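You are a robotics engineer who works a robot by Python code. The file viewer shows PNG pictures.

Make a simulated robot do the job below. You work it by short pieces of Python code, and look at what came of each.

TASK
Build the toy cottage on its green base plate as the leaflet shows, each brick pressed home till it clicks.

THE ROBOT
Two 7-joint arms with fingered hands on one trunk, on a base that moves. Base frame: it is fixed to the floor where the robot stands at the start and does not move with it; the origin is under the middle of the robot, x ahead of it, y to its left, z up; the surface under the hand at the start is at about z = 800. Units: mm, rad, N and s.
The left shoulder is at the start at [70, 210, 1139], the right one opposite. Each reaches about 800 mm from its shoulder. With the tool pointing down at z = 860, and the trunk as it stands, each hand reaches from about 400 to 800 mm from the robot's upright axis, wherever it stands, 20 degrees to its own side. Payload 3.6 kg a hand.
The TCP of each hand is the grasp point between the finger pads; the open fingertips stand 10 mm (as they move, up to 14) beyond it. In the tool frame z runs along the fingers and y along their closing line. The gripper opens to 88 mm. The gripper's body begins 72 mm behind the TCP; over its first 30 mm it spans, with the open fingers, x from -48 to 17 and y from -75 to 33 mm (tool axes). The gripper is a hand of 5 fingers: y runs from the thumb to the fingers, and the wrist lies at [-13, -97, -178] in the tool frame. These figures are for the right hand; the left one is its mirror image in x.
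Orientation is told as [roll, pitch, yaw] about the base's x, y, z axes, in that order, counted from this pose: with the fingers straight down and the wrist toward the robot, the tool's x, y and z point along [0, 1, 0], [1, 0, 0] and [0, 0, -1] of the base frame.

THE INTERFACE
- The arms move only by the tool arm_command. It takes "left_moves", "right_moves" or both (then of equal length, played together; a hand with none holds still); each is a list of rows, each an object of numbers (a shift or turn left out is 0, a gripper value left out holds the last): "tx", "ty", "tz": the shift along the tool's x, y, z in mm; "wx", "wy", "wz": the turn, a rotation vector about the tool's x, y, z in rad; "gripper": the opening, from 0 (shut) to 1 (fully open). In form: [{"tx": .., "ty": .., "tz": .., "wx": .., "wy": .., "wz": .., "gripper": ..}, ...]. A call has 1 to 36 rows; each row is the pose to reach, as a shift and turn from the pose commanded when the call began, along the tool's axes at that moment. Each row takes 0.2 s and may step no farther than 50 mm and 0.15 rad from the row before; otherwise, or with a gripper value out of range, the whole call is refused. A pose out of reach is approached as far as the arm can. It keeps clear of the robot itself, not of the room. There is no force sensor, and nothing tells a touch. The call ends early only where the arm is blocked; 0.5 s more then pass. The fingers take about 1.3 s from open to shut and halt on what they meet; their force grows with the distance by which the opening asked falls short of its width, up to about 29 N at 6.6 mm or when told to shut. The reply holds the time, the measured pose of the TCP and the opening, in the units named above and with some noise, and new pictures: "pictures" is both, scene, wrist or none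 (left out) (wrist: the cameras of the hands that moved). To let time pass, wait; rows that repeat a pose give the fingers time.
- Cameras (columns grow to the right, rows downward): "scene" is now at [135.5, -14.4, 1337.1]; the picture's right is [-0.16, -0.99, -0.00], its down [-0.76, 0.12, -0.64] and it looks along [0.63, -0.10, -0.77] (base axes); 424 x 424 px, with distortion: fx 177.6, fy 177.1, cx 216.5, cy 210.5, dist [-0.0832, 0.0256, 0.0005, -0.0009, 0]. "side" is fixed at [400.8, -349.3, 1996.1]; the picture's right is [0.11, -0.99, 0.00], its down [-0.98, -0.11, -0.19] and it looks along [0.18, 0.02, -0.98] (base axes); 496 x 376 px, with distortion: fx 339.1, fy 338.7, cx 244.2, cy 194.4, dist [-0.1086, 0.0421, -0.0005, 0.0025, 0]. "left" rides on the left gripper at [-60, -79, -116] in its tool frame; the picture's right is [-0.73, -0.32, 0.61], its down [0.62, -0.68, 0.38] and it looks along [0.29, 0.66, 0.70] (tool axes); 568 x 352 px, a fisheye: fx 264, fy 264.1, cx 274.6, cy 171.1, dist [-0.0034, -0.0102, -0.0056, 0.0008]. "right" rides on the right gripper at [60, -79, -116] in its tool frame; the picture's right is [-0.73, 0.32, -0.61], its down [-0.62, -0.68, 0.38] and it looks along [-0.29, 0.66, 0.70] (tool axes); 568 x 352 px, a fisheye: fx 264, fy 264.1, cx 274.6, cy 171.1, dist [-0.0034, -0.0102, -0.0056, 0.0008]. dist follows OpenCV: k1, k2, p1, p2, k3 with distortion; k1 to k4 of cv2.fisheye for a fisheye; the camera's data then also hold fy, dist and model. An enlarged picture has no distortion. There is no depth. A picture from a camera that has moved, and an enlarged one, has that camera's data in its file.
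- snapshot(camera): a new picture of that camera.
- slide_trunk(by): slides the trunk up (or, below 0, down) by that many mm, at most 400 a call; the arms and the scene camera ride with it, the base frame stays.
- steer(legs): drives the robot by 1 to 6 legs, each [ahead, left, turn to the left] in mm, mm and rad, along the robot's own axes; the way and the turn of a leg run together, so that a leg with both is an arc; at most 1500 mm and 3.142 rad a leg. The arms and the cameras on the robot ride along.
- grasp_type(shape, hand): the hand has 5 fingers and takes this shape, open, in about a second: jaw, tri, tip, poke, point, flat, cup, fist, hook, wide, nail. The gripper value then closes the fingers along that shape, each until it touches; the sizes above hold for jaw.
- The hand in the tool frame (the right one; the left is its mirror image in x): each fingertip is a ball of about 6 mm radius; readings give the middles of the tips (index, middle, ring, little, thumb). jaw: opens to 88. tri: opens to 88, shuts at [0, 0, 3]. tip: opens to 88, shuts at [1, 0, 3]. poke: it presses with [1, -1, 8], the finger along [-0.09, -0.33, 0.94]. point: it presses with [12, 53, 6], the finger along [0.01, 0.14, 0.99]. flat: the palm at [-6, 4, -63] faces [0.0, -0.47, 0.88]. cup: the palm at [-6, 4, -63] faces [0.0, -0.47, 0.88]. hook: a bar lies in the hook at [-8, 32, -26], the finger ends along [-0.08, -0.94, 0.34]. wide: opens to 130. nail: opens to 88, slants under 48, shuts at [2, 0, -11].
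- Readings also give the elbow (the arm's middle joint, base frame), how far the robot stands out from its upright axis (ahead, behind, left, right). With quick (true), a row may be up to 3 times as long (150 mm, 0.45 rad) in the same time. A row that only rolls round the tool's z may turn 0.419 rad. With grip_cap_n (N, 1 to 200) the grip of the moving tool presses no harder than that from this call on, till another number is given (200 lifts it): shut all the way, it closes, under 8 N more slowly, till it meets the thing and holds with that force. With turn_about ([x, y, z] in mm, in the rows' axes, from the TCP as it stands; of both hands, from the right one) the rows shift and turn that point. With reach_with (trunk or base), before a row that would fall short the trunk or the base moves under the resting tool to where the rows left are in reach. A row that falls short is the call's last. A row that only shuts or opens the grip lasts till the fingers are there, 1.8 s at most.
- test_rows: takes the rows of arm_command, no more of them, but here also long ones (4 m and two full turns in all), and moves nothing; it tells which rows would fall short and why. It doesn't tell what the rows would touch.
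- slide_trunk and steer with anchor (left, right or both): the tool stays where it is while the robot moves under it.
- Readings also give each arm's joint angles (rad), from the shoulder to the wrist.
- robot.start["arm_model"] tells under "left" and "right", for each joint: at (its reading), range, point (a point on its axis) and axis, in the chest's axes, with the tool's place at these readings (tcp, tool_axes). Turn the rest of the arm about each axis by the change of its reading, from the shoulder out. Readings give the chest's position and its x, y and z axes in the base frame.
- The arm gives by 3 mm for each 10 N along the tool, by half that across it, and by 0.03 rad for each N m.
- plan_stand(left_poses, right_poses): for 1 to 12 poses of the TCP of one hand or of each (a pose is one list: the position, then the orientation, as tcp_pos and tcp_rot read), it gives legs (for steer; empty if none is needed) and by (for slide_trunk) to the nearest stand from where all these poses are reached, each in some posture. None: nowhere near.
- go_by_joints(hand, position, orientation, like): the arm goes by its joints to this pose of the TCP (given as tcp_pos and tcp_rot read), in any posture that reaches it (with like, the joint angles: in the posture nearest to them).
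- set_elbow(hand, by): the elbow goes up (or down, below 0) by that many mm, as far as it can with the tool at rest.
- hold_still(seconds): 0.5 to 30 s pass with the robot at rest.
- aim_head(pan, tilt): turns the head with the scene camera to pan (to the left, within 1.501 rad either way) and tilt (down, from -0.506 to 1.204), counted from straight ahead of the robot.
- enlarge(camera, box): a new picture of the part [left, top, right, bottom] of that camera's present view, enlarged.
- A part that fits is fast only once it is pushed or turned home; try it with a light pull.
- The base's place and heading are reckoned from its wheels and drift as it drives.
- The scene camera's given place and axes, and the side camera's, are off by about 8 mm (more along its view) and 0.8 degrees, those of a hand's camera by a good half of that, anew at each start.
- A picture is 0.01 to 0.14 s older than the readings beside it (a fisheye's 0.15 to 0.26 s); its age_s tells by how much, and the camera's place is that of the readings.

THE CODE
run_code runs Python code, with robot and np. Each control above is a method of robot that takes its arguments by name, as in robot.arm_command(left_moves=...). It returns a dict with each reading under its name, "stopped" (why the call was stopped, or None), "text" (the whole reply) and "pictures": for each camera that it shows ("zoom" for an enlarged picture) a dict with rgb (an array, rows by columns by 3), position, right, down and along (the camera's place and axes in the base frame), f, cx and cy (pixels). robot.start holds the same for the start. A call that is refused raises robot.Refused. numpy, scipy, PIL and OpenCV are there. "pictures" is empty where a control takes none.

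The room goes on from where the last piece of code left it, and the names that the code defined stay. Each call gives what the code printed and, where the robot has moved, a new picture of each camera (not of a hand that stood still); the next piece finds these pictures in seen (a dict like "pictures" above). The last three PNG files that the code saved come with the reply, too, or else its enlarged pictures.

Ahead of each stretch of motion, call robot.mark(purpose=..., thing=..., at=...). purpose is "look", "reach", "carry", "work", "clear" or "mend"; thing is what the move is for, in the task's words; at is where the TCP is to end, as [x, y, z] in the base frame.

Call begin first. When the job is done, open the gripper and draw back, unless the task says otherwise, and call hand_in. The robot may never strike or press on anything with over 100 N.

Request:
begin()

```text
The code runs in /workdir/runs/start0.
clock: 0.0
left_tcp_pos: [559.4, 103.1, 1118.8]
left_tcp_rot: [0.0, 0.003, 0.002]
left_opening: 87.5
left_shape: jaw
left_fingertips: [[-4.3, 48.9, 2.6], [9.0, 49.5, 2.6], [23.2, 49.1, -0.2], [36.3, 48.2, -15.8], [0.2, -51.0, 1.5]]
left_joint angles: [2.016, 0.62, -1.646, 1.737, 1.375, -1.412, 1.141]
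left_elbow: [310.0, 365.3, 1250.9]
right_tcp_pos: [443.9, -315.4, 1059.1]
right_tcp_rot: [0.001, 0.002, -0.001]
right_opening: 87.5
right_shape: jaw
right_fingertips: [[5.4, 49.1, 2.3], [-9.2, 50.1, 3.0], [-23.2, 50.6, 0.1], [-36.3, 47.9, -15.8], [0.3, -50.0, 1.2]]
right_joint angles: [-0.024, 1.997, 0.178, 2.238, 1.513, -0.949, 0.869]
right_elbow: [100.8, -490.0, 1270.0]
trunk travel left (down, up): [-675.0, 265.0]
robot x, y, heading: [-2.7, 4.3, 0.004]
stands out: [623.0, 267.0, 428.0, 566.0]
chest position: [2.3, -0.5, 1139.9]
chest axes: [[1.0, 0.0, -0.0024], [0.0, 1.0, 0.0007], [0.0024, -0.0007, 1.0]]
head pan, tilt: [-0.161, 0.878]
at 0 s; pictures: scene, right, left, side
```

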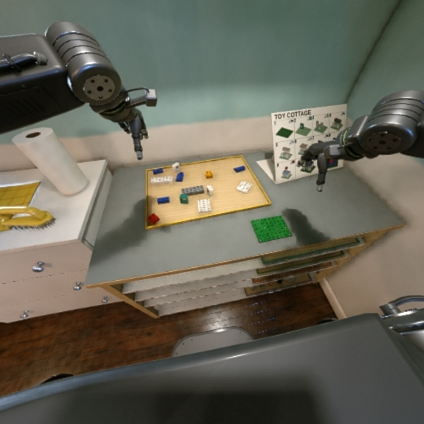

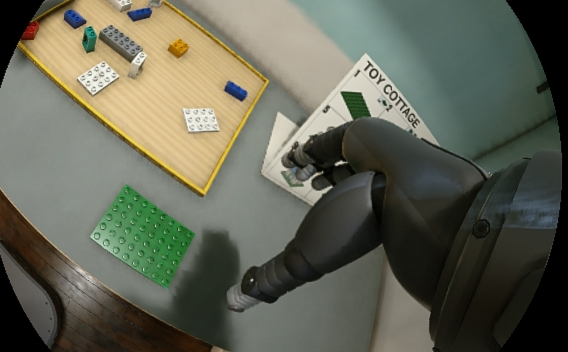

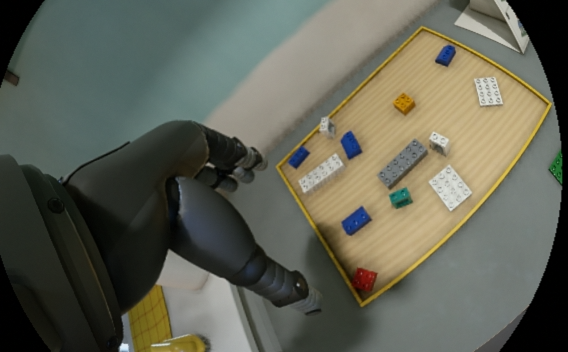

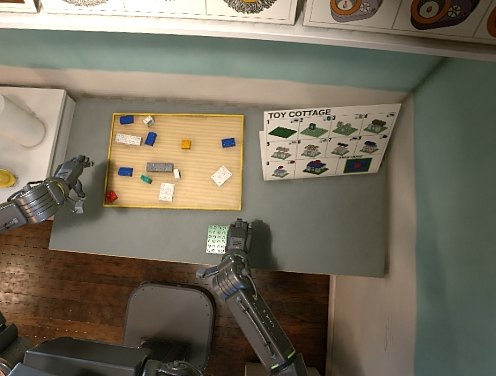

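```python
from PIL import Image
import cv2
def save(p,name,scale=1):
    im=Image.fromarray(p['rgb'] if isinstance(p,dict) else p)
    if scale!=1: im=im.resize((int(im.width*scale),int(im.height*scale)),Image.LANCZOS)
    im.save(name)
r=robot.enlarge(camera='side',box=[255,95,410,190]); print(r['text']); z=r['pictures']['zoom']; print(z['rgb'].shape, {k:v for k,v in z.items() if k!='rgb'}); save(z,'a.png')
r=robot.enlarge(camera='scene',box=[265,100,355,190]); z=r['pictures']['zoom']; save(z,'b.png')
r=robot.enlarge(camera='side',box=[95,105,255,215]); z=r['pictures']['zoom']; save(z,'c.png')
print(robot.start.keys())
```

```text
3.11 times; it has an f, cx and cy of its own
(375, 496, 3) {'position': array([ 400.8, -349.3, 1996.1]), 'right': array([ 0.1131, -0.9936,  0.    ]), 'down': array([-0.9763, -0.1111, -0.1858]), 'along': array([ 0.1846,  0.021 , -0.9826]), 'f': 1053.3, 'cx': -33.7, 'cy': 353.5, 'age_s': 0.032}
dict_keys(['stopped', 'text', 'clock', 'left_tcp_pos', 'left_tcp_rot', 'left_opening', 'left_shape', 'left_fingertips', 'left_joint angles', 'left_elbow', 'right_tcp_pos', 'right_tcp_rot', 'right_opening', 'right_shape', 'right_fingertips', 'right_joint angles', 'right_elbow', 'trunk travel left (down, up)', 'robot x, y, heading', 'stands out', 'chest position', 'chest axes', 'head pan, tilt', 'pictures', 'arm_model'])
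at 0 s; pictures: a.png, b.png, c.png
```

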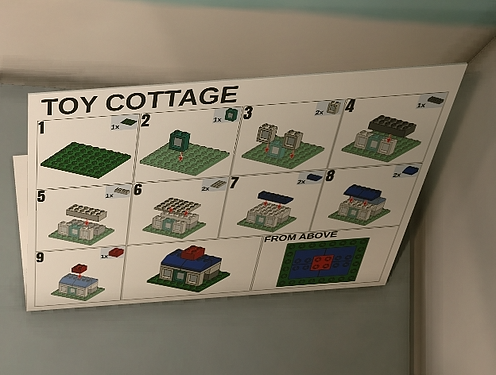

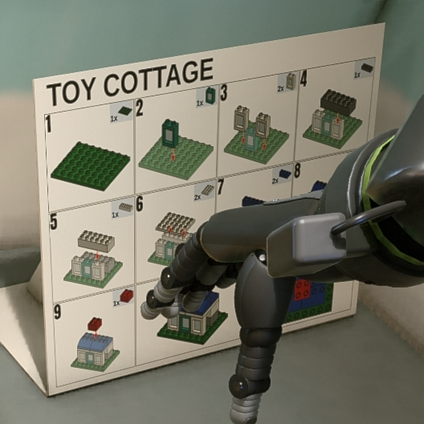

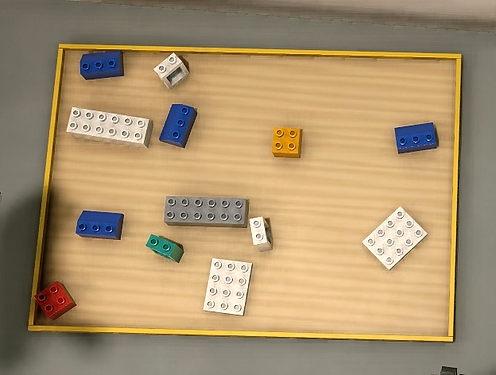

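```python
def zoom(cam,box,name=None,scale=1):
    r=robot.enlarge(camera=cam,box=box); z=r['pictures']['zoom']
    if name: save(z,name,scale)
    return z
z=zoom('scene',[272,118,312,158],'a.png',2)
z=zoom('scene',[305,113,345,153],'b.png',2)
z=zoom('scene',[272,140,312,180],'c.png',2)
print(z['f'],z['rgb'].shape)
```

```text
1750.9 (424, 424, 3)
at 0 s; pictures: a.png, b.png, c.png
```

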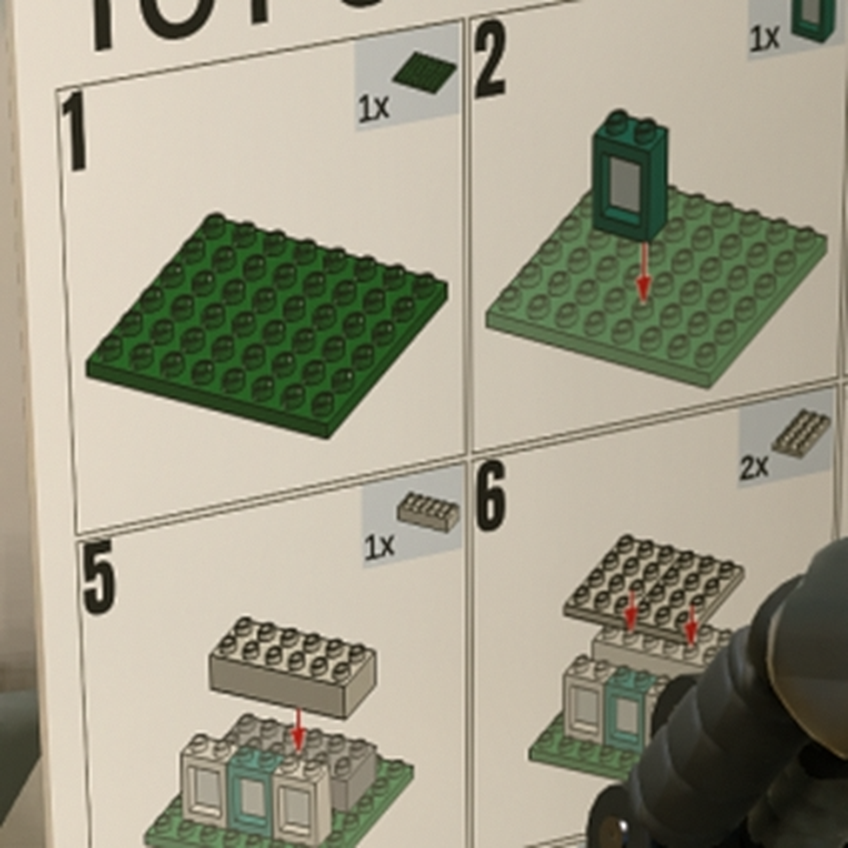

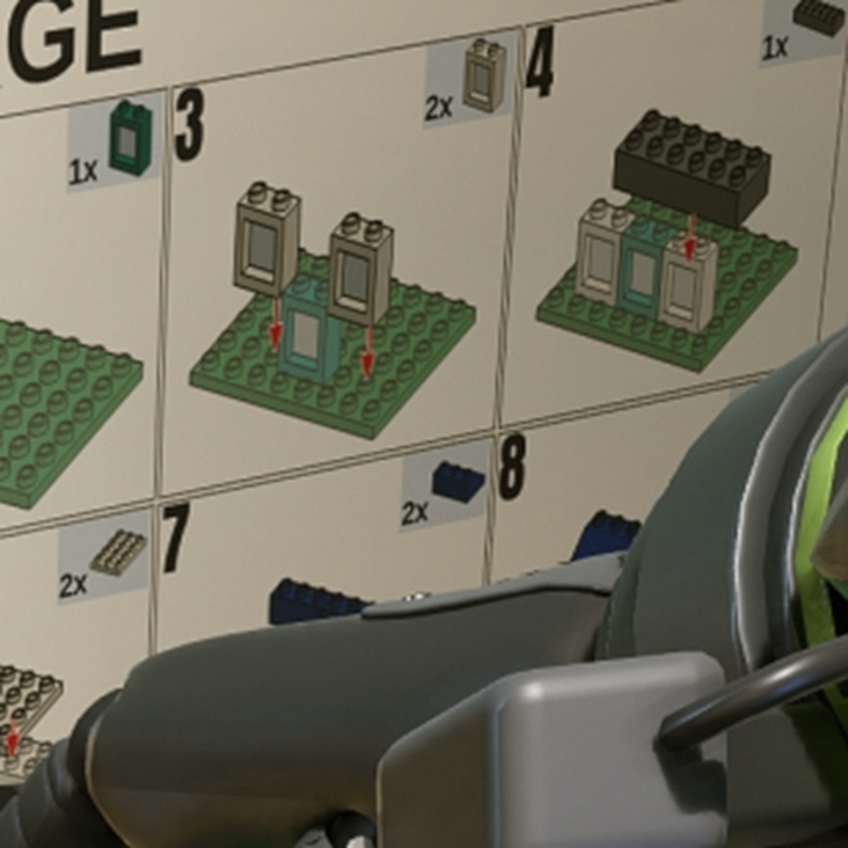

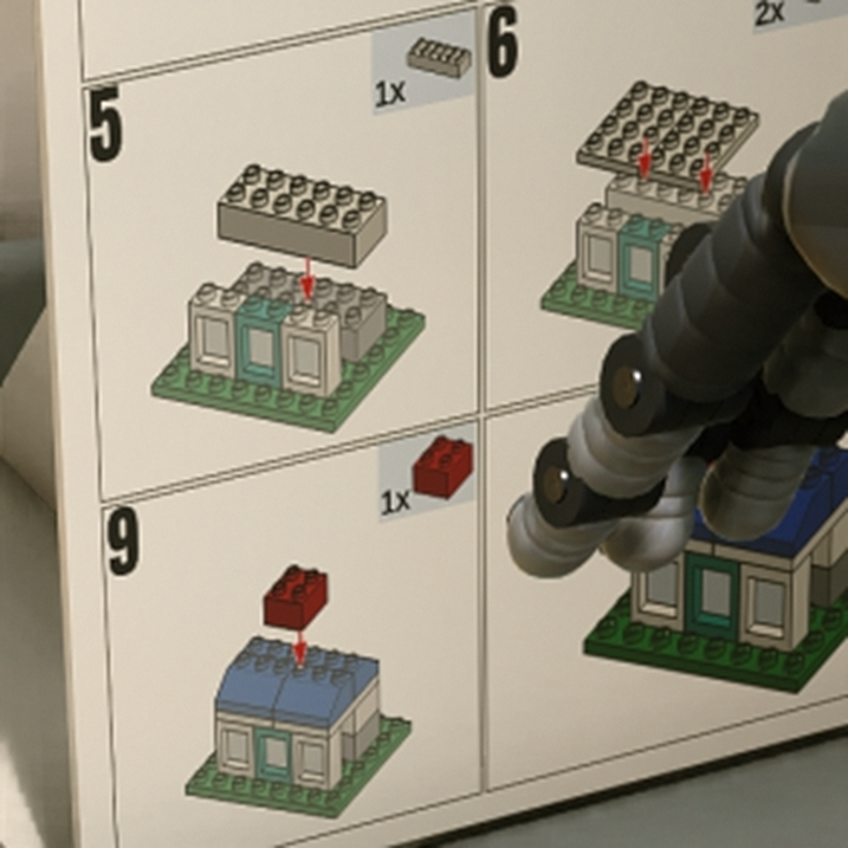

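```python
z=zoom('side',[262,115,337,172],'a.png',2)
z=zoom('side',[327,110,402,167],'b.png',2)
z=zoom('side',[295,140,375,190],'c.png',2)
print(z['f'],z['rgb'].shape)
```

```text
2054.0 (375, 496, 3)
at 0 s; pictures: a.png, b.png, c.png
```

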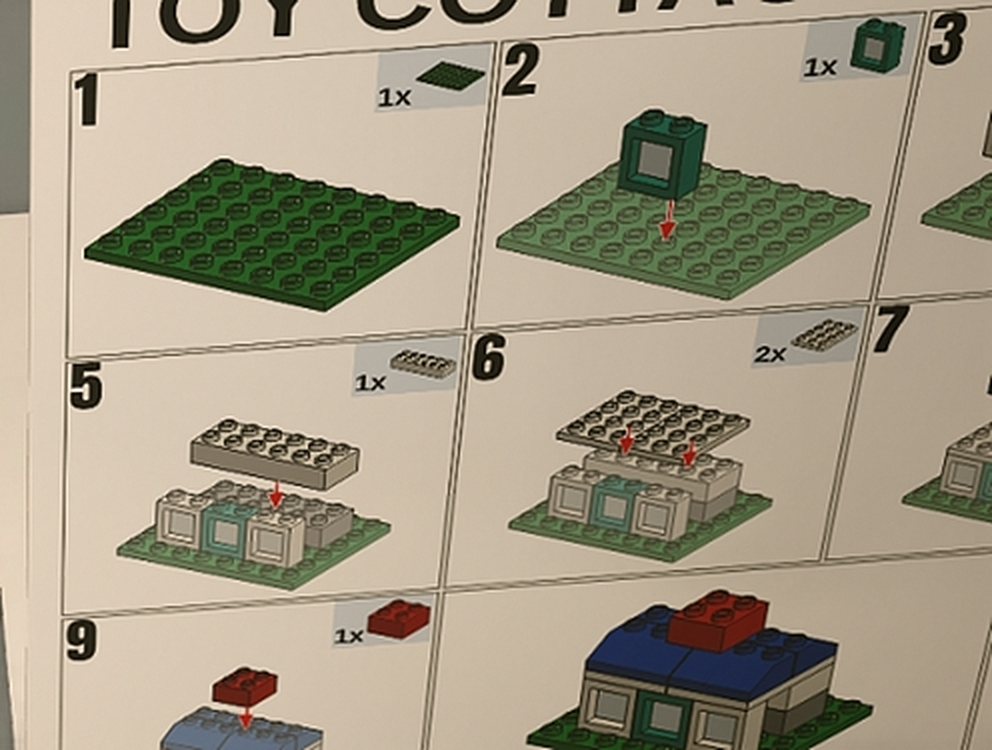

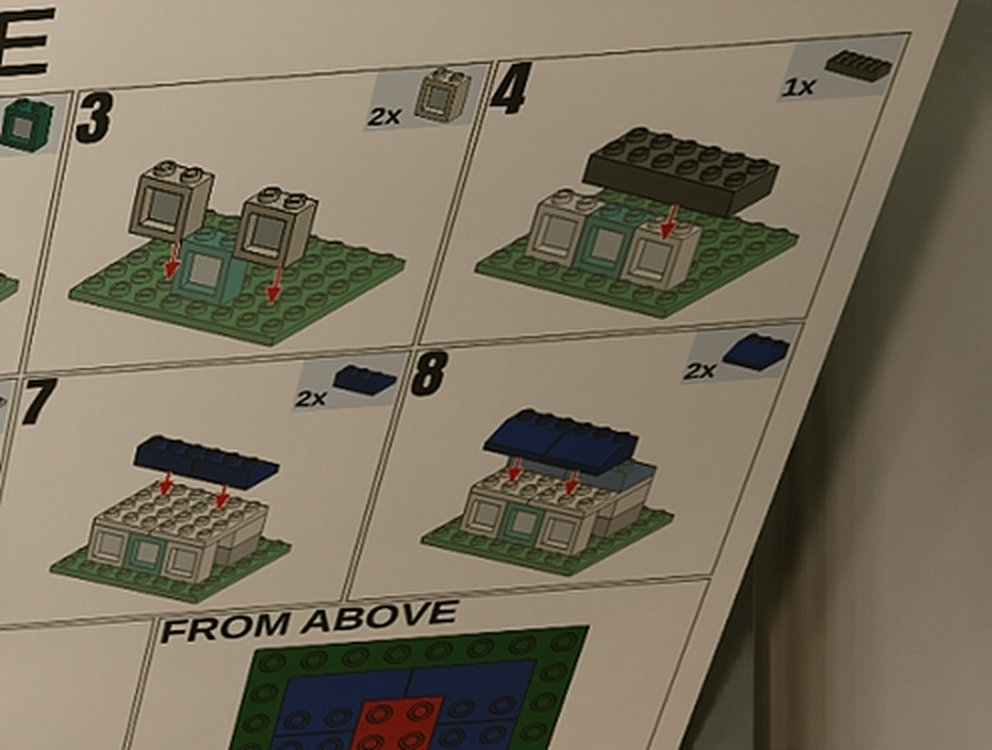

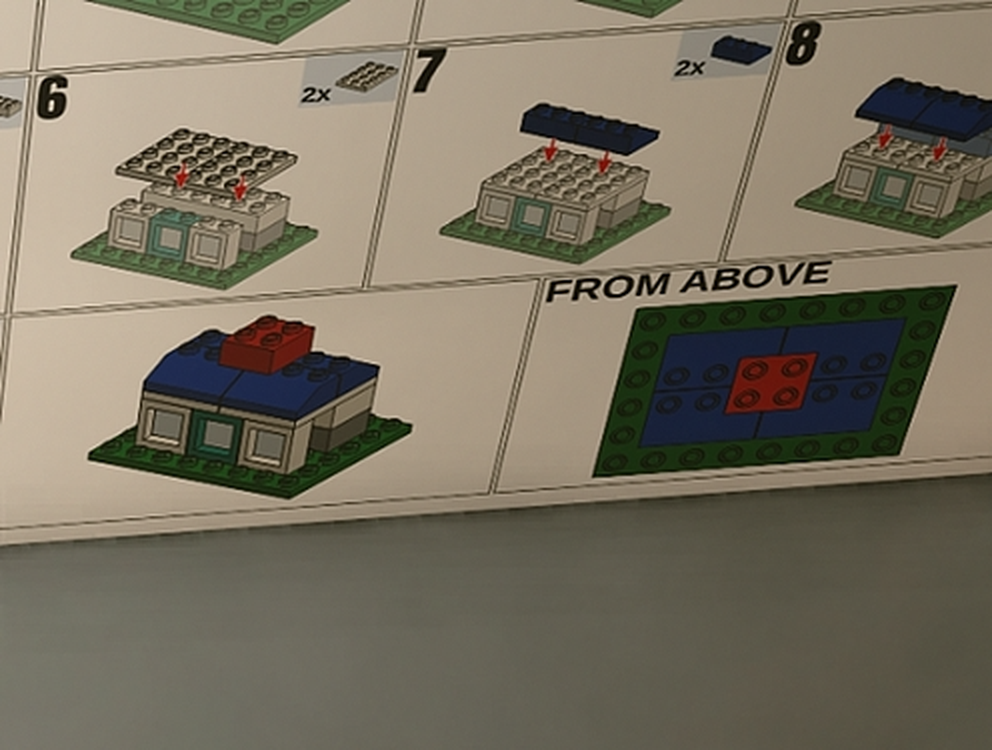

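```python
zs1=zoom('scene',[245,203,297,255],'a.png',2)
zs2=zoom('scene',[140,155,220,235],'b.png',2)
zs3=zoom('scene',[195,145,275,225],'c.png',2)
for z in (zs1,zs2,zs3): print({k:v for k,v in z.items() if k!='rgb'})
```

```text
{'position': array([ 135.5,  -14.4, 1337.1]), 'right': array([-1.600e-01, -9.871e-01, -3.000e-04]), 'down': array([-0.7616,  0.1237, -0.6362]), 'along': array([ 0.628 , -0.1015, -0.7715]), 'f': 1401.4, 'cx': -225.7, 'cy': 62.4, 'age_s': 0.035}
{'position': array([ 135.5,  -14.4, 1337.1]), 'right': array([-1.600e-01, -9.871e-01, -3.000e-04]), 'down': array([-0.7616,  0.1237, -0.6362]), 'along': array([ 0.628 , -0.1015, -0.7715]), 'f': 920.7, 'cx': 405.4, 'cy': 294.9, 'age_s': 0.035}
{'position': array([ 135.5,  -14.4, 1337.1]), 'right': array([-1.600e-01, -9.871e-01, -3.000e-04]), 'down': array([-0.7616,  0.1237, -0.6362]), 'along': array([ 0.628 , -0.1015, -0.7715]), 'f': 920.7, 'cx': 113.2, 'cy': 347.8, 'age_s': 0.035}
at 0 s; pictures: a.png, b.png, c.png
```

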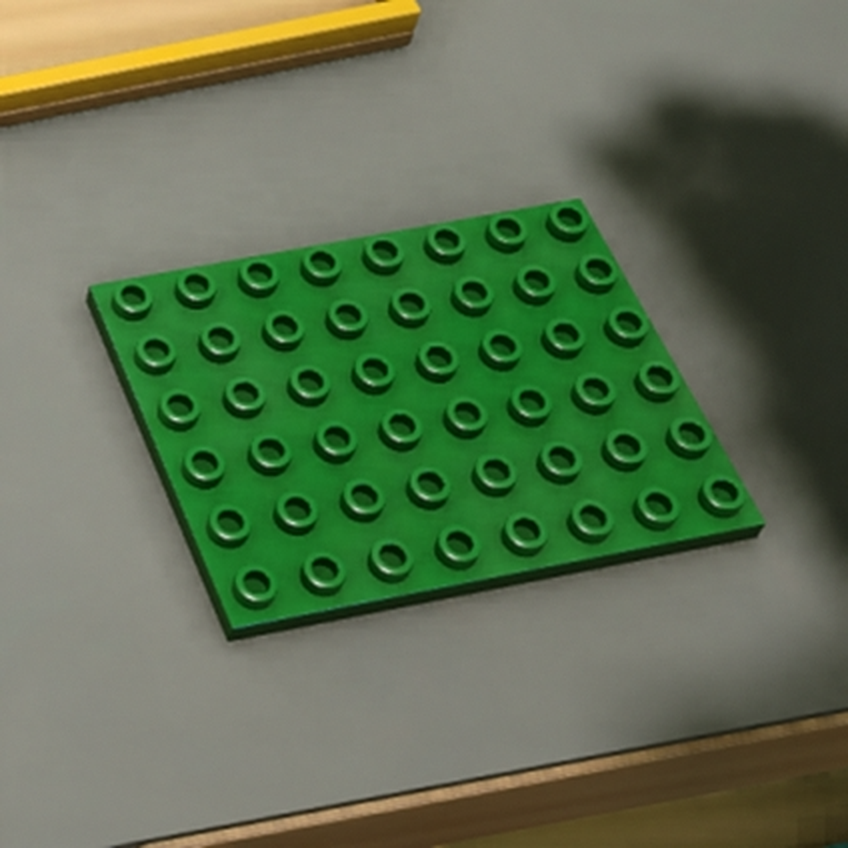

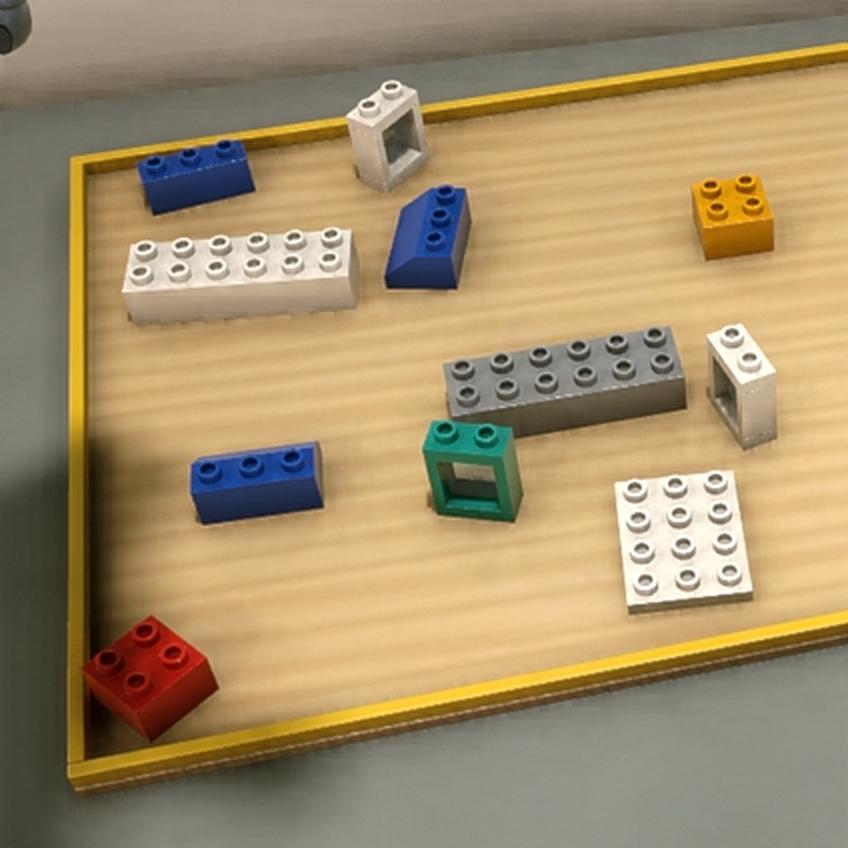

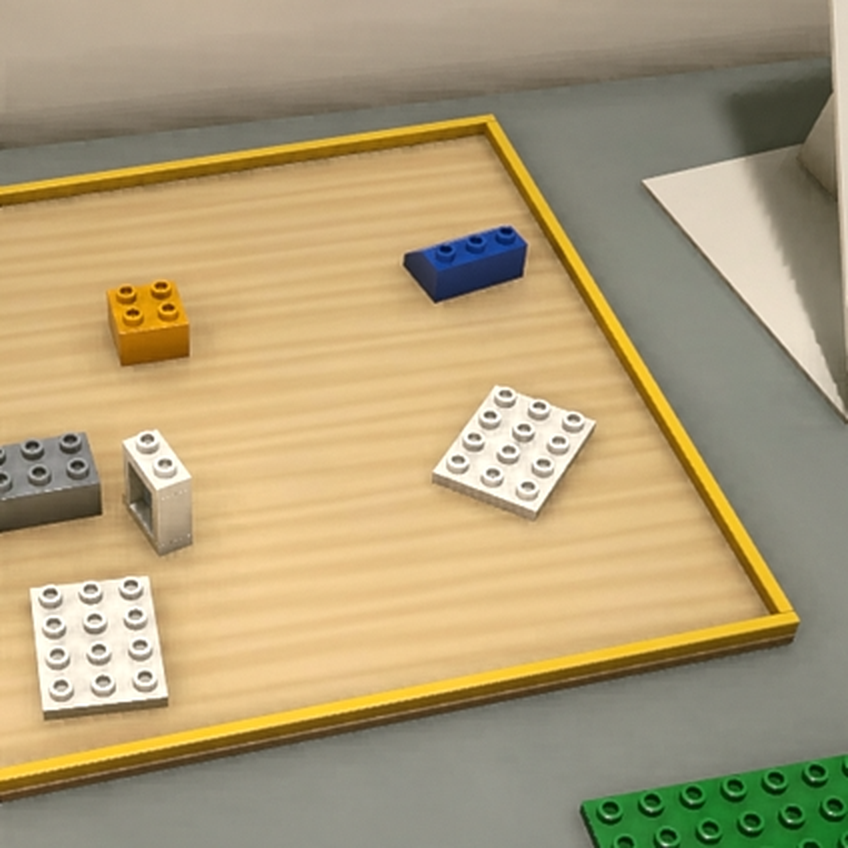

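```python
zd1=zoom('side',[185,210,268,273],'a.png',2)
zd2=zoom('side',[100,105,183,168],'b.png',2)
zd3=zoom('side',[100,150,183,213],'c.png',2)
zd4=zoom('side',[170,130,253,193])
for z in (zd1,zd2,zd3,zd4): print({k:v for k,v in z.items() if k!='rgb'})
```

```text
{'position': array([ 400.8, -349.3, 1996.1]), 'right': array([ 0.1131, -0.9936,  0.    ]), 'down': array([-0.9763, -0.1111, -0.1858]), 'along': array([ 0.1846,  0.021 , -0.9826]), 'f': 1992.3, 'cx': 353.5, 'cy': -91.9, 'age_s': 0.032}
{'position': array([ 400.8, -349.3, 1996.1]), 'right': array([ 0.1131, -0.9936,  0.    ]), 'down': array([-0.9763, -0.1111, -0.1858]), 'along': array([ 0.1846,  0.021 , -0.9826]), 'f': 1932.4, 'cx': 846.7, 'cy': 525.3, 'age_s': 0.032}
{'position': array([ 400.8, -349.3, 1996.1]), 'right': array([ 0.1131, -0.9936,  0.    ]), 'down': array([-0.9763, -0.1111, -0.1858]), 'along': array([ 0.1846,  0.021 , -0.9826]), 'f': 1952.4, 'cx': 850.3, 'cy': 263.4, 'age_s': 0.032}
{'position': array([ 400.8, -349.3, 1996.1]), 'right': array([ 0.1131, -0.9936,  0.    ]), 'down': array([-0.9763, -0.1111, -0.1858]), 'along': array([ 0.1846,  0.021 , -0.9826]), 'f': 1997.9, 'cx': 443.0, 'cy': 383.4, 'age_s': 0.032}
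at 0 s; pictures: a.png, b.png, c.png
```

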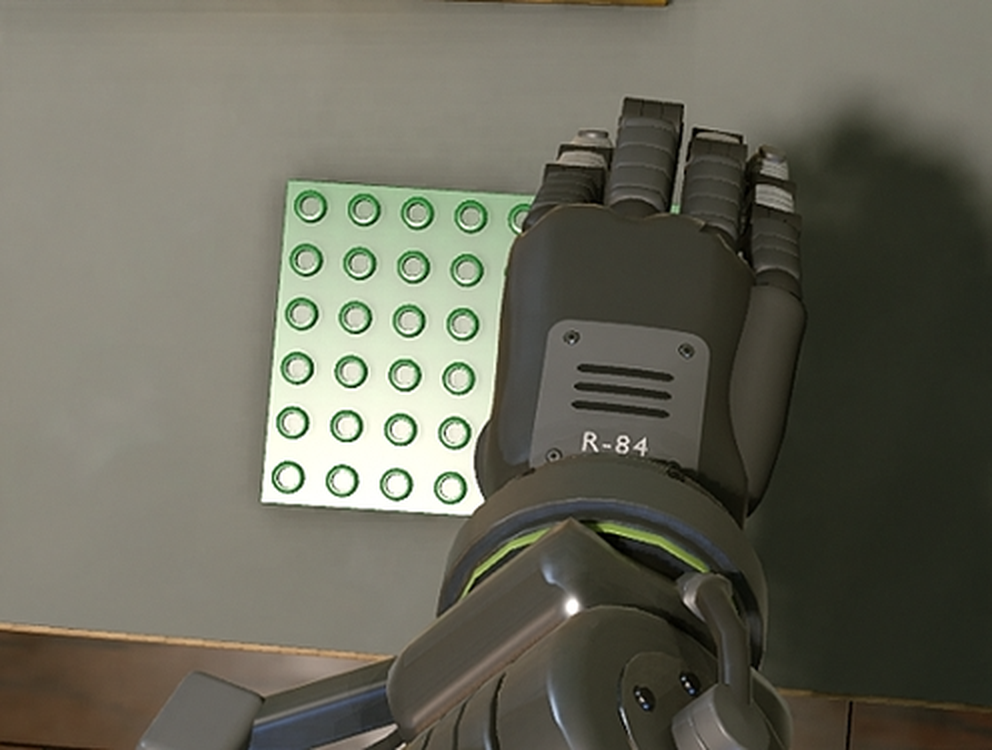

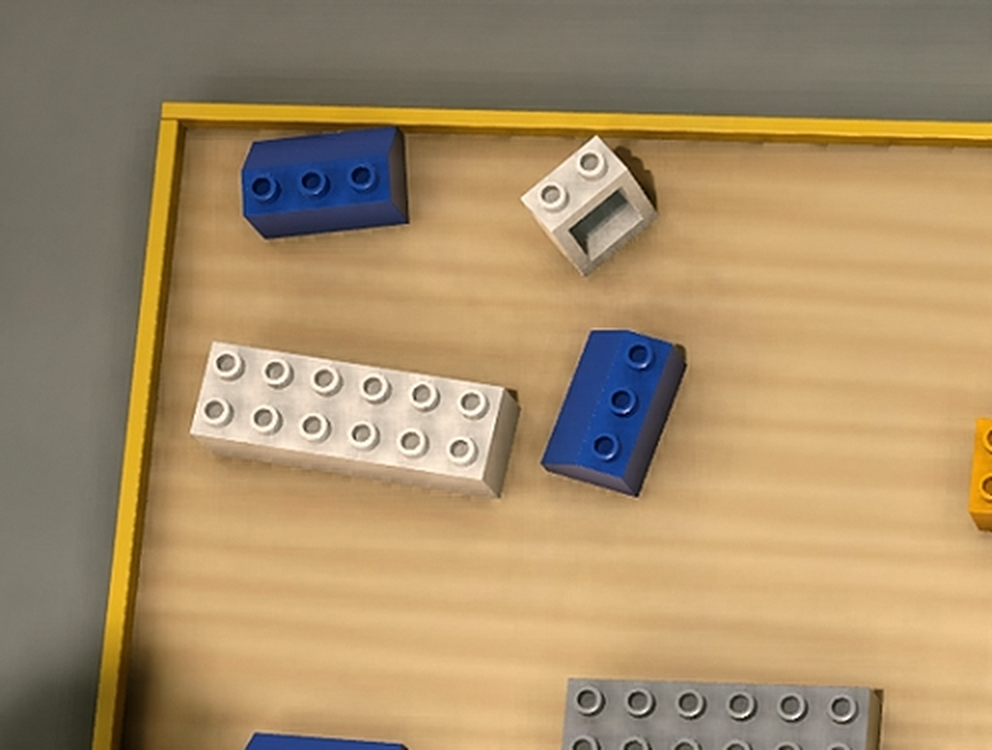

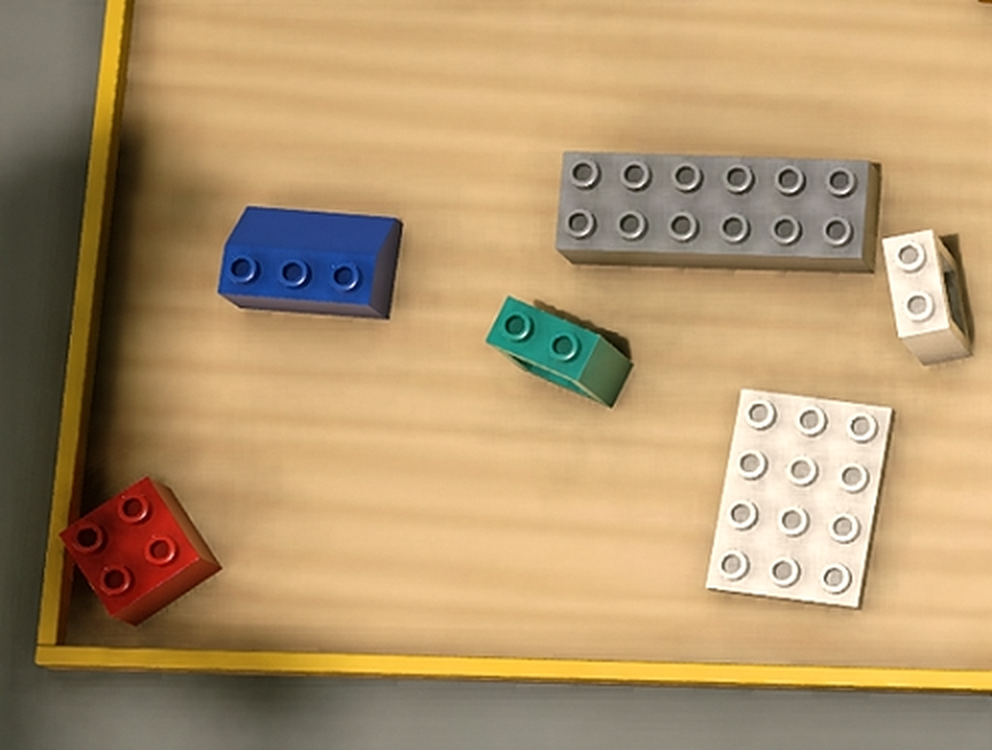

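```python
S0=robot.start
zr1=zoom('right',[75,178,215,292],'a.png',2)
zr2=zoom('right',[55,10,195,105],'b.png',2)
zl1=zoom('left',[340,125,490,225],'c.png',2)
zl2=zoom('left',[270,105,400,205])
zl3=zoom('left',[380,35,520,125])
zl4=zoom('left',[310,195,440,300])
zr3=zoom('right',[155,60,275,145])
for z in (zr1,zr2,zl1): print(z['rgb'].shape,{k:v for k,v in z.items() if k!='rgb'})
print({k:v for k,v in S0['pictures']['right'].items() if k!='rgb'})
print(S0['arm_model'])
import os; print(os.listdir('.'))
```

```text
(568, 568, 3) {'position': array([ 365.2, -254.9, 1176.7]), 'right': array([ 0.3235, -0.7259,  0.607 ]), 'down': array([-0.68  , -0.6244, -0.3842]), 'along': array([ 0.6579, -0.2885, -0.6956]), 'f': 679.4, 'cx': 723.8, 'cy': 55.5, 'age_s': 0.194}
(568, 568, 3) {'position': array([ 365.2, -254.9, 1176.7]), 'right': array([ 0.3235, -0.7259,  0.607 ]), 'down': array([-0.68  , -0.6244, -0.3842]), 'along': array([ 0.6579, -0.2885, -0.6956]), 'f': 513.3, 'cx': 731.1, 'cy': 619.7, 'age_s': 0.194}
(568, 568, 3) {'position': array([ 479.6,   42.4, 1235.5]), 'right': array([-0.3237, -0.7268, -0.6057]), 'down': array([-0.6837,  0.6223, -0.3813]), 'along': array([ 0.654 ,  0.2907, -0.6983]), 'f': 668.5, 'cx': -169.2, 'cy': 270.2, 'age_s': 0.217}
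{'position': array([ 365.2, -254.9, 1176.7]), 'right': array([ 0.3235, -0.7259,  0.607 ]), 'down': array([-0.68  , -0.6244, -0.3842]), 'along': array([ 0.6579, -0.2885, -0.6956]), 'f': 264.0, 'cx': 274.6, 'cy': 171.1, 'fy': 264.1, 'dist': array([-0.0034, -0.0102, -0.0056,  0.0008]), 'model': 'fisheye', 'age_s': 0.194}
{'left': {'at': [2.01655, 0.61889, -1.64515, 1.73748, 1.37567, -1.41215, 1.14162], 'range': [[-1.15192, 2.96706], [-0.40143, 2.56563], [-2.56563, 2.56563], [0.03491, 2.51327], [-2.86234, 2.86234], [-1.41372, 1.41372], [-3.00197, 3.00197]], 'point': [[67.3, 143.2, 0.2], [67.3, 211.1, 0.2], [134.8, 264.5, 32.6], [308.6, 365.5, 113.6], [371.9, 294.7, 136.1], [455.9, 117.0, 160.5], [489.1, 117.0, 116.7]], 'axis': [[0.0, -1.0, 0.0007], [-0.4332, 0.0007, 0.9013], [-0.7341, -0.5803, -0.3525], [0.3932, 0.0599, -0.9175], [-0.4241, 0.8972, -0.1232], [-0.724, -0.4177, -0.5489], [-0.6041, -0.0001, 0.7969]], 'slides': [False, False, False, False, False, False, False], 'tcp': [553.3, 104.4, -17.0], 'tool_axes': [[-0.0014, 1.0, -0.0009], [1.0, 0.0014, 0.0029], [0.0029, -0.0009, -1.0]]}, 'right': {'at': [-0.02409, 1.99613, 0.1775, 2.23804, 1.51285, -0.94963, 0.86848], 'range': [[-1.15192, 2.96706], [-0.40143, 2.56563], [-2.56563, 2.56563], [0.03491, 2.51327], [-2.86234, 2.86234], [-1.41372, 1.41372], [-3.00197, 3.00197]], 'point': [[67.3, -141.5, 0.4], [67.3, -209.4, 0.5], [68.1, -293.2, 38.5], [98.8, -486.7, 131.3], [188.5, -448.3, 129.6], [341.1, -325.4, 100.6], [374.3, -325.4, 56.8]], 'axis': [[0.0, -1.0, 0.0007], [-0.9998, 0.0, 0.0218], [0.009, -0.9106, 0.4132], [-0.157, 0.4068, 0.8999], [0.7702, 0.6208, -0.1462], [0.608, -0.6455, 0.4622], [0.6048, -0.0006, -0.7964]], 'slides': [False, False, False, False, False, False, False], 'tcp': [438.6, -312.9, -76.8], 'tool_axes':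 [[-0.0003, 1.0, -0.0009], [1.0, 0.0003, 0.0037], [0.0037, -0.0009, -1.0]]}}
['now.json', '.link', '.new', 'a.png', '.mark', 'c.png', '.shown', 'printed.txt', 'pics', 'b.png']
at 0 s; pictures: a.png, b.png, c.png
```

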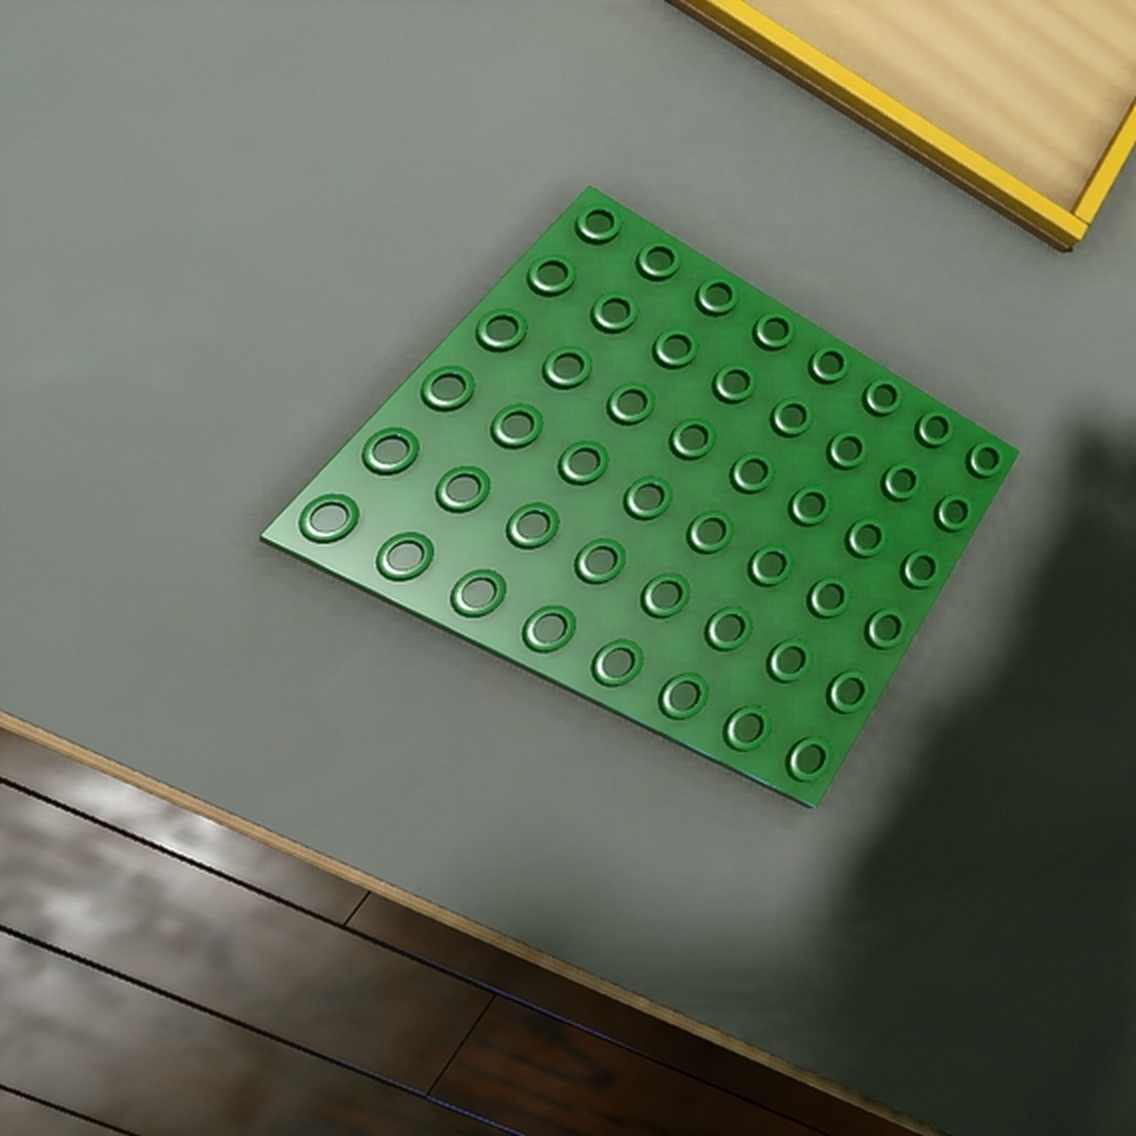

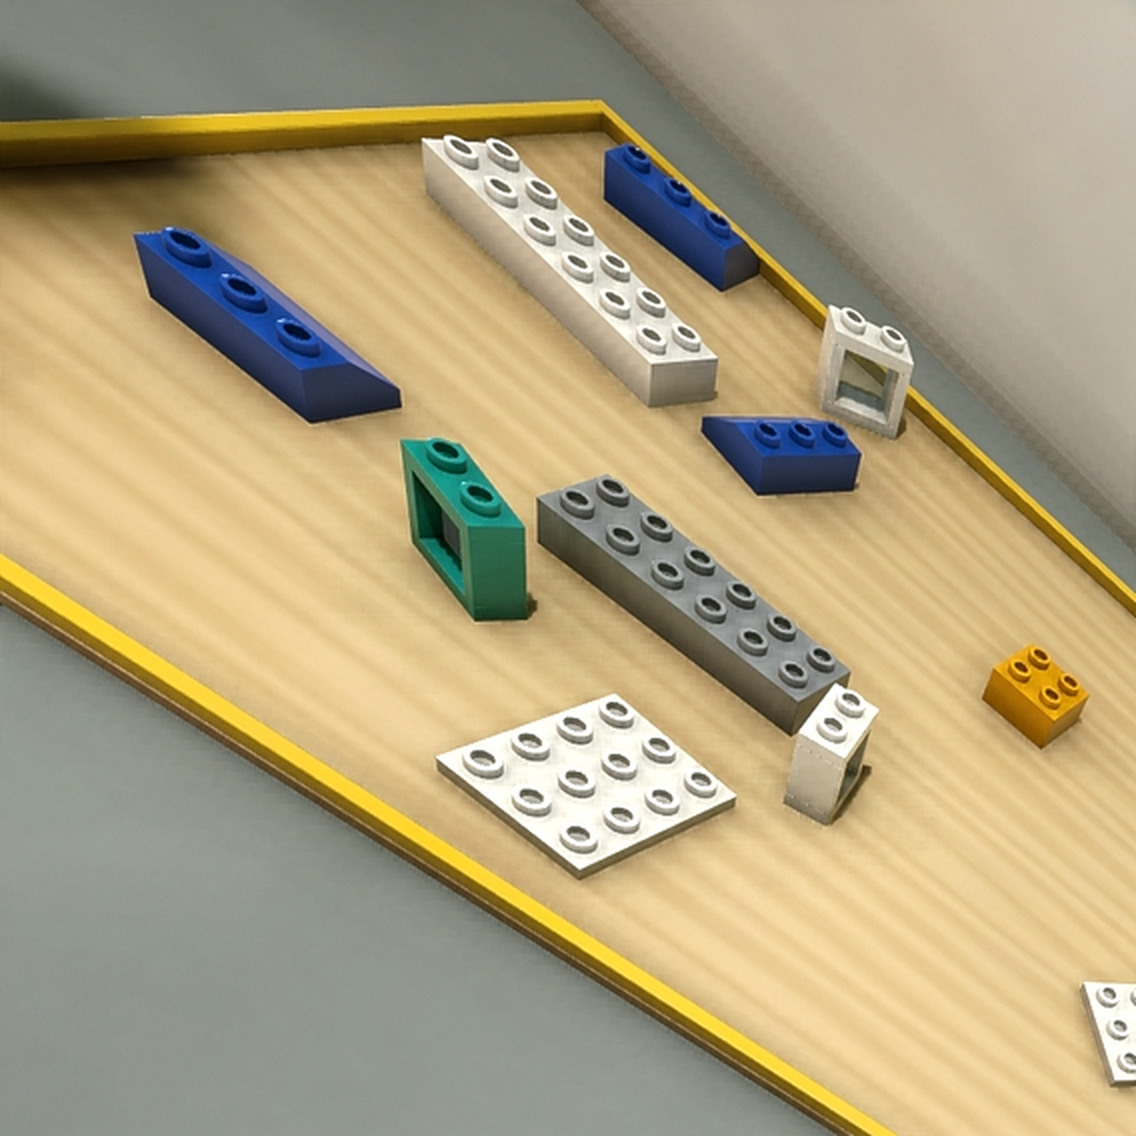

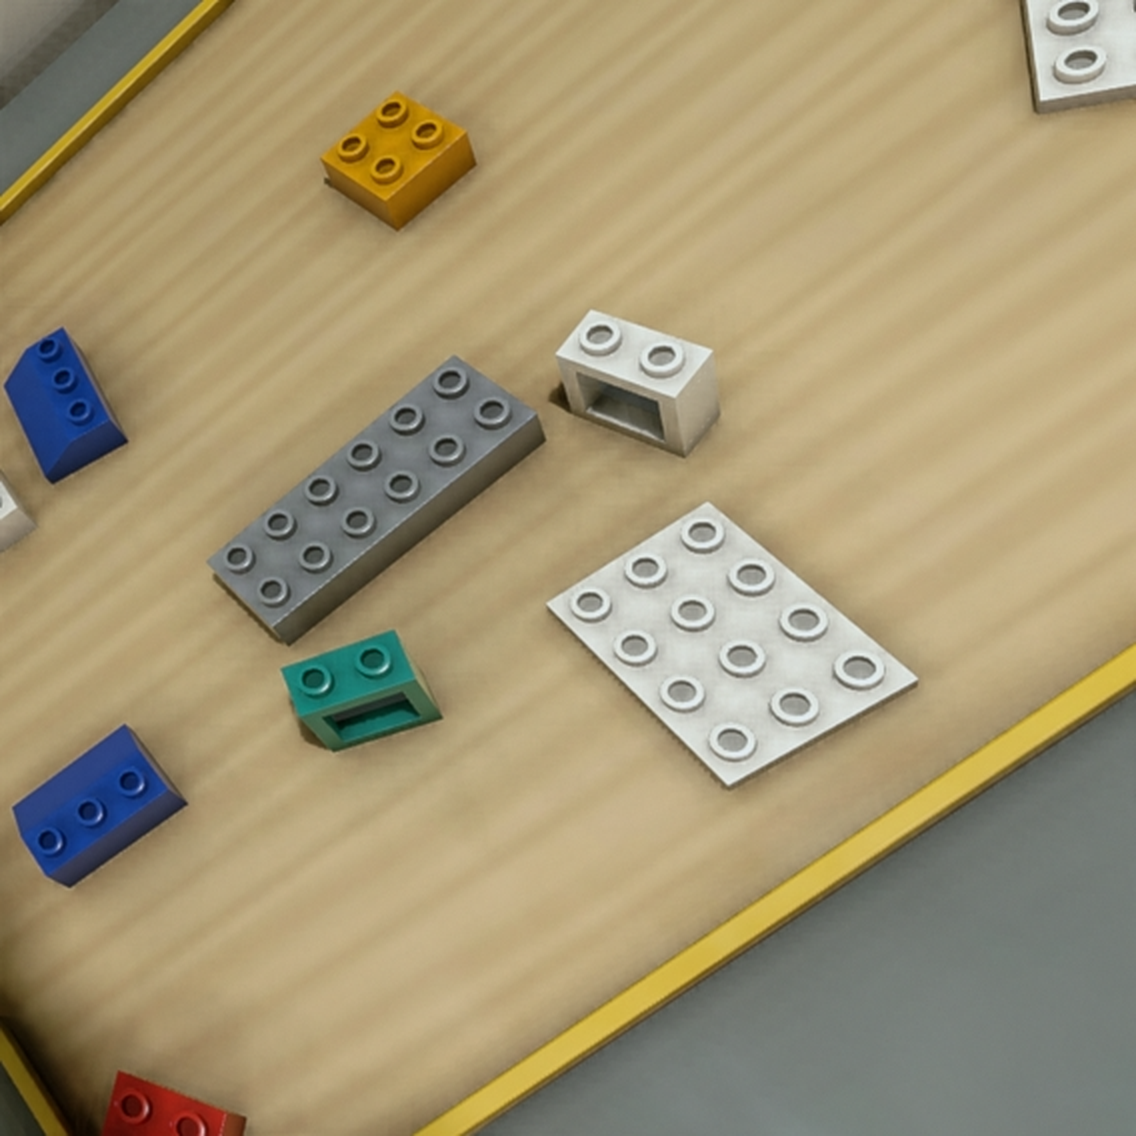

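```python
from scipy.spatial.transform import Rotation as Rot
from scipy.optimize import least_squares
from scipy.ndimage import map_coordinates, gaussian_filter
np.set_printoptions(precision=2,suppress=True,linewidth=160)
def camRT(z,d=None):
    R=np.stack([z['right'],z['down'],z['along']],1).astype(float)
    u,s,vt=np.linalg.svd(R); R=u@vt
    t=np.array(z['position'],float)
    if d is not None:
        t=t+R@d[:3]; R=R@Rot.from_rotvec(d[3:6]).as_matrix()
    return R,t
def proj(z,P,d=None,RT=None):
    R,t=RT if RT is not None else camRT(z,d)
    Q=(np.atleast_2d(P)-t)@R
    return np.stack([z['f']*Q[:,0]/Q[:,2]+z['cx'],z['f']*Q[:,1]/Q[:,2]+z['cy']],1)
def ray(z,uv,d=None):
    R,t=camRT(z,d); v=R@np.array([(uv[0]-z['cx'])/z['f'],(uv[1]-z['cy'])/z['f'],1]); return t,v/np.linalg.norm(v)
def onz(z,uv,h,d=None):
    t,v=ray(z,uv,d); return t+v*(h-t[2])/v[2]
def Rz(a): return Rot.from_rotvec([0,0,a]).as_matrix()
# local frame: x = depth (away from robot), y = left; stud offsets in pitches
O={}
def add(z,cam,name,pts):
    for (a,b,u,v) in pts: O.setdefault(name,[]).append((z,cam,a,b,(u-0.5)/2,(v-0.5)/2))
add(zs1,'scene','base',[(2.5,3.5,132,298),(2.5,-3.5,567,219),(-2.5,3.5,254,585),(-2.5,-3.5,721,494)])
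add(zr1,'right','base',[(2.5,3.5,597,222),(2.5,-3.5,985,460),(-2.5,3.5,328,517),(-2.5,-3.5,808,760)])
add(zd1,'side','base',[(2.5,3.5,310,206),(2.5,0.5,470,216),(-2.5,3.5,288,477),(-2.5,0.5,450,487)])
def q(a,b,p): return [(a,b)+p[0],(a,-b)+p[1],(-a,b)+p[2],(-a,-b)+p[3]]
add(zs2,'scene','grey',q(.5,2.5,[(462,369),(655,336),(467,393),(661,361)]))
add(zd3,'side','grey',q(.5,2.5,[(584,174),(841,180),(579,222),(837,231)]))
add(zr2,'right','grey',q(.5,2.5,[(612,489),(822,658),(576,500),(794,671)]))
add(zl1,'left','grey',q(.5,2.5,[(238,557),(451,380),(273,591),(492,411)]))
add(zs2,'scene','white',q(.5,2.5,[(145,248),(331,236),(141,273),(330,261)]))
add(zd2,'side','white',q(.5,2.5,[(227,363),(472,402),(215,410),(461,450)]))
add(zr2,'right','white',q(.5,2.5,[(502,152),(686,334),(460,149),(651,338)]))
add(zs2,'scene','plA',q(1.5,1,[(634,489),(715,481),(645,582),(729,573)]))
add(zd3,'side','plA',q(1.5,1,[(759,413),(861,426),(732,565),(835,578)]))
add(zr2,'right','plA',q(1.5,1,[(616,711),(701,781),(483,761),(577,836)]))
add(zl1,'left','plA',q(1.5,1,[(590,603),(702,533),(732,741),(859,669)]))
add(zs3,'scene','plB',q(1.5,1,[(505,396),(574,421),(457,462),(527,489)]))
def w(p): return [(0,.5)+p[0],(0,-.5)+p[1]]
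add(zs2,'scene','door',w([(445,432),(486,433)]));add(zd3,'side','door',w([(516,325),(564,346)]));add(zr2,'right','door',w([(445,453),(481,496)]));add(zl1,'left','door',w([(314,680),(373,659)]))
add(zs2,'scene','win1',w([(732,335),(749,360)]));add(zd3,'side','win1',w([(909,256),(918,306)]));add(zr2,'right','win1',w([(851,700),(833,725)]));add(zl1,'left','win1',w([(599,336),(662,357)]))
add(zs2,'scene','win2',w([(369,106),(392,89)]));add(zd2,'side','win2',w([(551,195),(591,163)]));add(zr2,'right','win2',w([(853,317),(893,335)]))
def s(p): return [(-.5,1)+p[0],(-.5,-1)+p[1]]   # slope falls toward local +x
add(zs2,'scene','s1',s([(208,470),(293,458)]));add(zd3,'side','s1',s([(242,269),(345,275)]));add(zr2,'right','s1',s([(184,243),(297,334)]));add(zl1,'left','s1',s([(49,841),(131,781)]))
add(zs2,'scene','s2',s([(155,162),(226,148)]));add(zd2,'side','s2',s([(262,187),(362,176)]));add(zr2,'right','s2',s([(636,155),(717,222)]))
add(zs2,'scene','s3',s([(435,239),(445,194)]));add(zd2,'side','s3',s([(604,445),(638,356)]));add(zr2,'right','s3',s([(767,432),(837,431)]));add(zl1,'left','s3',s([(80,410),(49,348)]))
add(zs3,'scene','s4',s([(446,251),(506,234)]))
add(zs2,'scene','red',q(.5,.5,[(146,631),(175,654),(108,660),(138,683)]));add(zd3,'side','red',q(.5,.5,[(134,508),(161,549),(88,537),(115,580)]))
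add(zs2,'scene','orange',q(.5,.5,[(711,187),(745,182),(717,209),(752,205)]))
names=list(O); cams=['scene','side','right','left']
kind=dict(base='base',grey='b',white='b',plA='p',plB='p',door='w',win1='w',win2='w',s1='b',s2='b',s3='b',s4='b',red='b',orange='b')
ks=['base','b','p','w']
x0=[16,808,828,815,847]+[0]*24
for n in names:
    z,cam,a,b,u,v=O[n][0]; P0=onz(z,(u,v),820); z,cam,a2,b2,u,v=O[n][1]; P1=onz(z,(u,v),820)
    yaw=np.arctan2(*(P0-P1)[1::-1])-np.pi/2
    c=P0-Rz(yaw)@[a*16,b*16,0]; x0+=[c[0],c[1],yaw]
def res(x):
    r=[];D={c:x[5+6*i:11+6*i] for i,c in enumerate(cams)}
    for i,n in enumerate(names):
        px,py,yaw=x[29+3*i:32+3*i]; h=x[1+ks.index(kind[n])]
        for z,cam,a,b,u,v in O[n]:
            P=np.array([px,py,h])+Rz(yaw)@[a*x[0],b*x[0],0]
            r+=list((proj(z,P,D[cam])[0]-[u,v])/0.4)
    for c in cams:
        k=1 if c in('scene','side') else .55
        r+=list(D[c][:3]/(5*k))+list(D[c][3:]/(0.009*k))
    return np.array(r)
sol=least_squares(res,np.array(x0,float),x_scale='jac'); x=sol.x
print(np.sqrt(np.mean(sol.fun**2)),x[:5]); 
cov=np.linalg.inv(sol.jac.T@sol.jac); print(np.sqrt(np.diag(cov))[:5])
for i,c in enumerate(cams): print(c,x[5+6*i:8+6*i],np.degrees(x[8+6*i:11+6*i]))
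for i,n in enumerate(names): print(n,x[29+3*i:31+3*i],np.degrees(x[31+3*i]).round(1))
```

```text
0.721992221096051 [ 15.99 806.72 825.55 812.57 844.77]
[0.09 3.31 3.23 3.27 3.12]
scene [  0.78  -2.64 -11.7 ] [0.04 0.36 0.26]
side [-4.21 -3.94  0.28] [-0.15  0.16  0.26]
right [-3.33 -0.06  0.81] [-0.38  0.1  -0.49]
left [ 2.78 -2.72  0.24] [-0.17 -0.06 -0.08]
base [ 457.27 -275.48] 2.5
grey [690.16  -7.04] 4.5
white [782.12 126.03] -3.2
plA [603.69 -44.44] -1.3
plB [ 683.79 -234.05] -39.9
door [638.47  32.11] -15.8
win1 [667.74 -77.82] -71.9
win2 [858.34  59.87] 48.1
s1 [662.   117.74] 2.3
s2 [863.75 150.78] 12.4
s3 [795.32  46.29] 79.2
s4 [ 811.54 -244.36] 14.8
red [564.39 153.5 ] -48.5
orange [786.43 -90.39] 2.4
at 0 s; pictures: none, as the robot has not moved
```

```python
D={c:x[5+6*i:11+6*i].copy() for i,c in enumerate(cams)}
POSE={n:x[29+3*i:32+3*i].copy() for i,n in enumerate(names)}
za=zoom('scene',[172,188,197,213]); zb=zoom('right',[60,5,110,55]); zc=zoom('right',[120,0,160,30]); zd=zoom('scene',[168,160,193,185])
def tile(zs,name,size=560,cols=2):
    ims=[cv2.resize(z['rgb'] if isinstance(z,dict) else z,None,fx=size/max((z['rgb'] if isinstance(z,dict) else z).shape[:2]),fy=size/max((z['rgb'] if isinstance(z,dict) else z).shape[:2]),interpolation=cv2.INTER_CUBIC) for z in zs]
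    rows=(len(ims)+cols-1)//cols; out=np.zeros((rows*size,cols*size,3),np.uint8)
    for i,im in enumerate(ims): out[(i//cols)*size:(i//cols)*size+im.shape[0],(i%cols)*size:(i%cols)*size+im.shape[1]]=im[:size,:size]
    Image.fromarray(out).save(name)
tile([za,zb,zc,zd],'a.png')
for z in (za,zb,zc,zd): print(z['f'],z['rgb'].shape)
```

```text
2594.6 (424, 424, 3)
954.9 (568, 568, 3)
1929.6 (568, 568, 3)
2594.6 (424, 424, 3)
at 0 s; pictures: a.png
```

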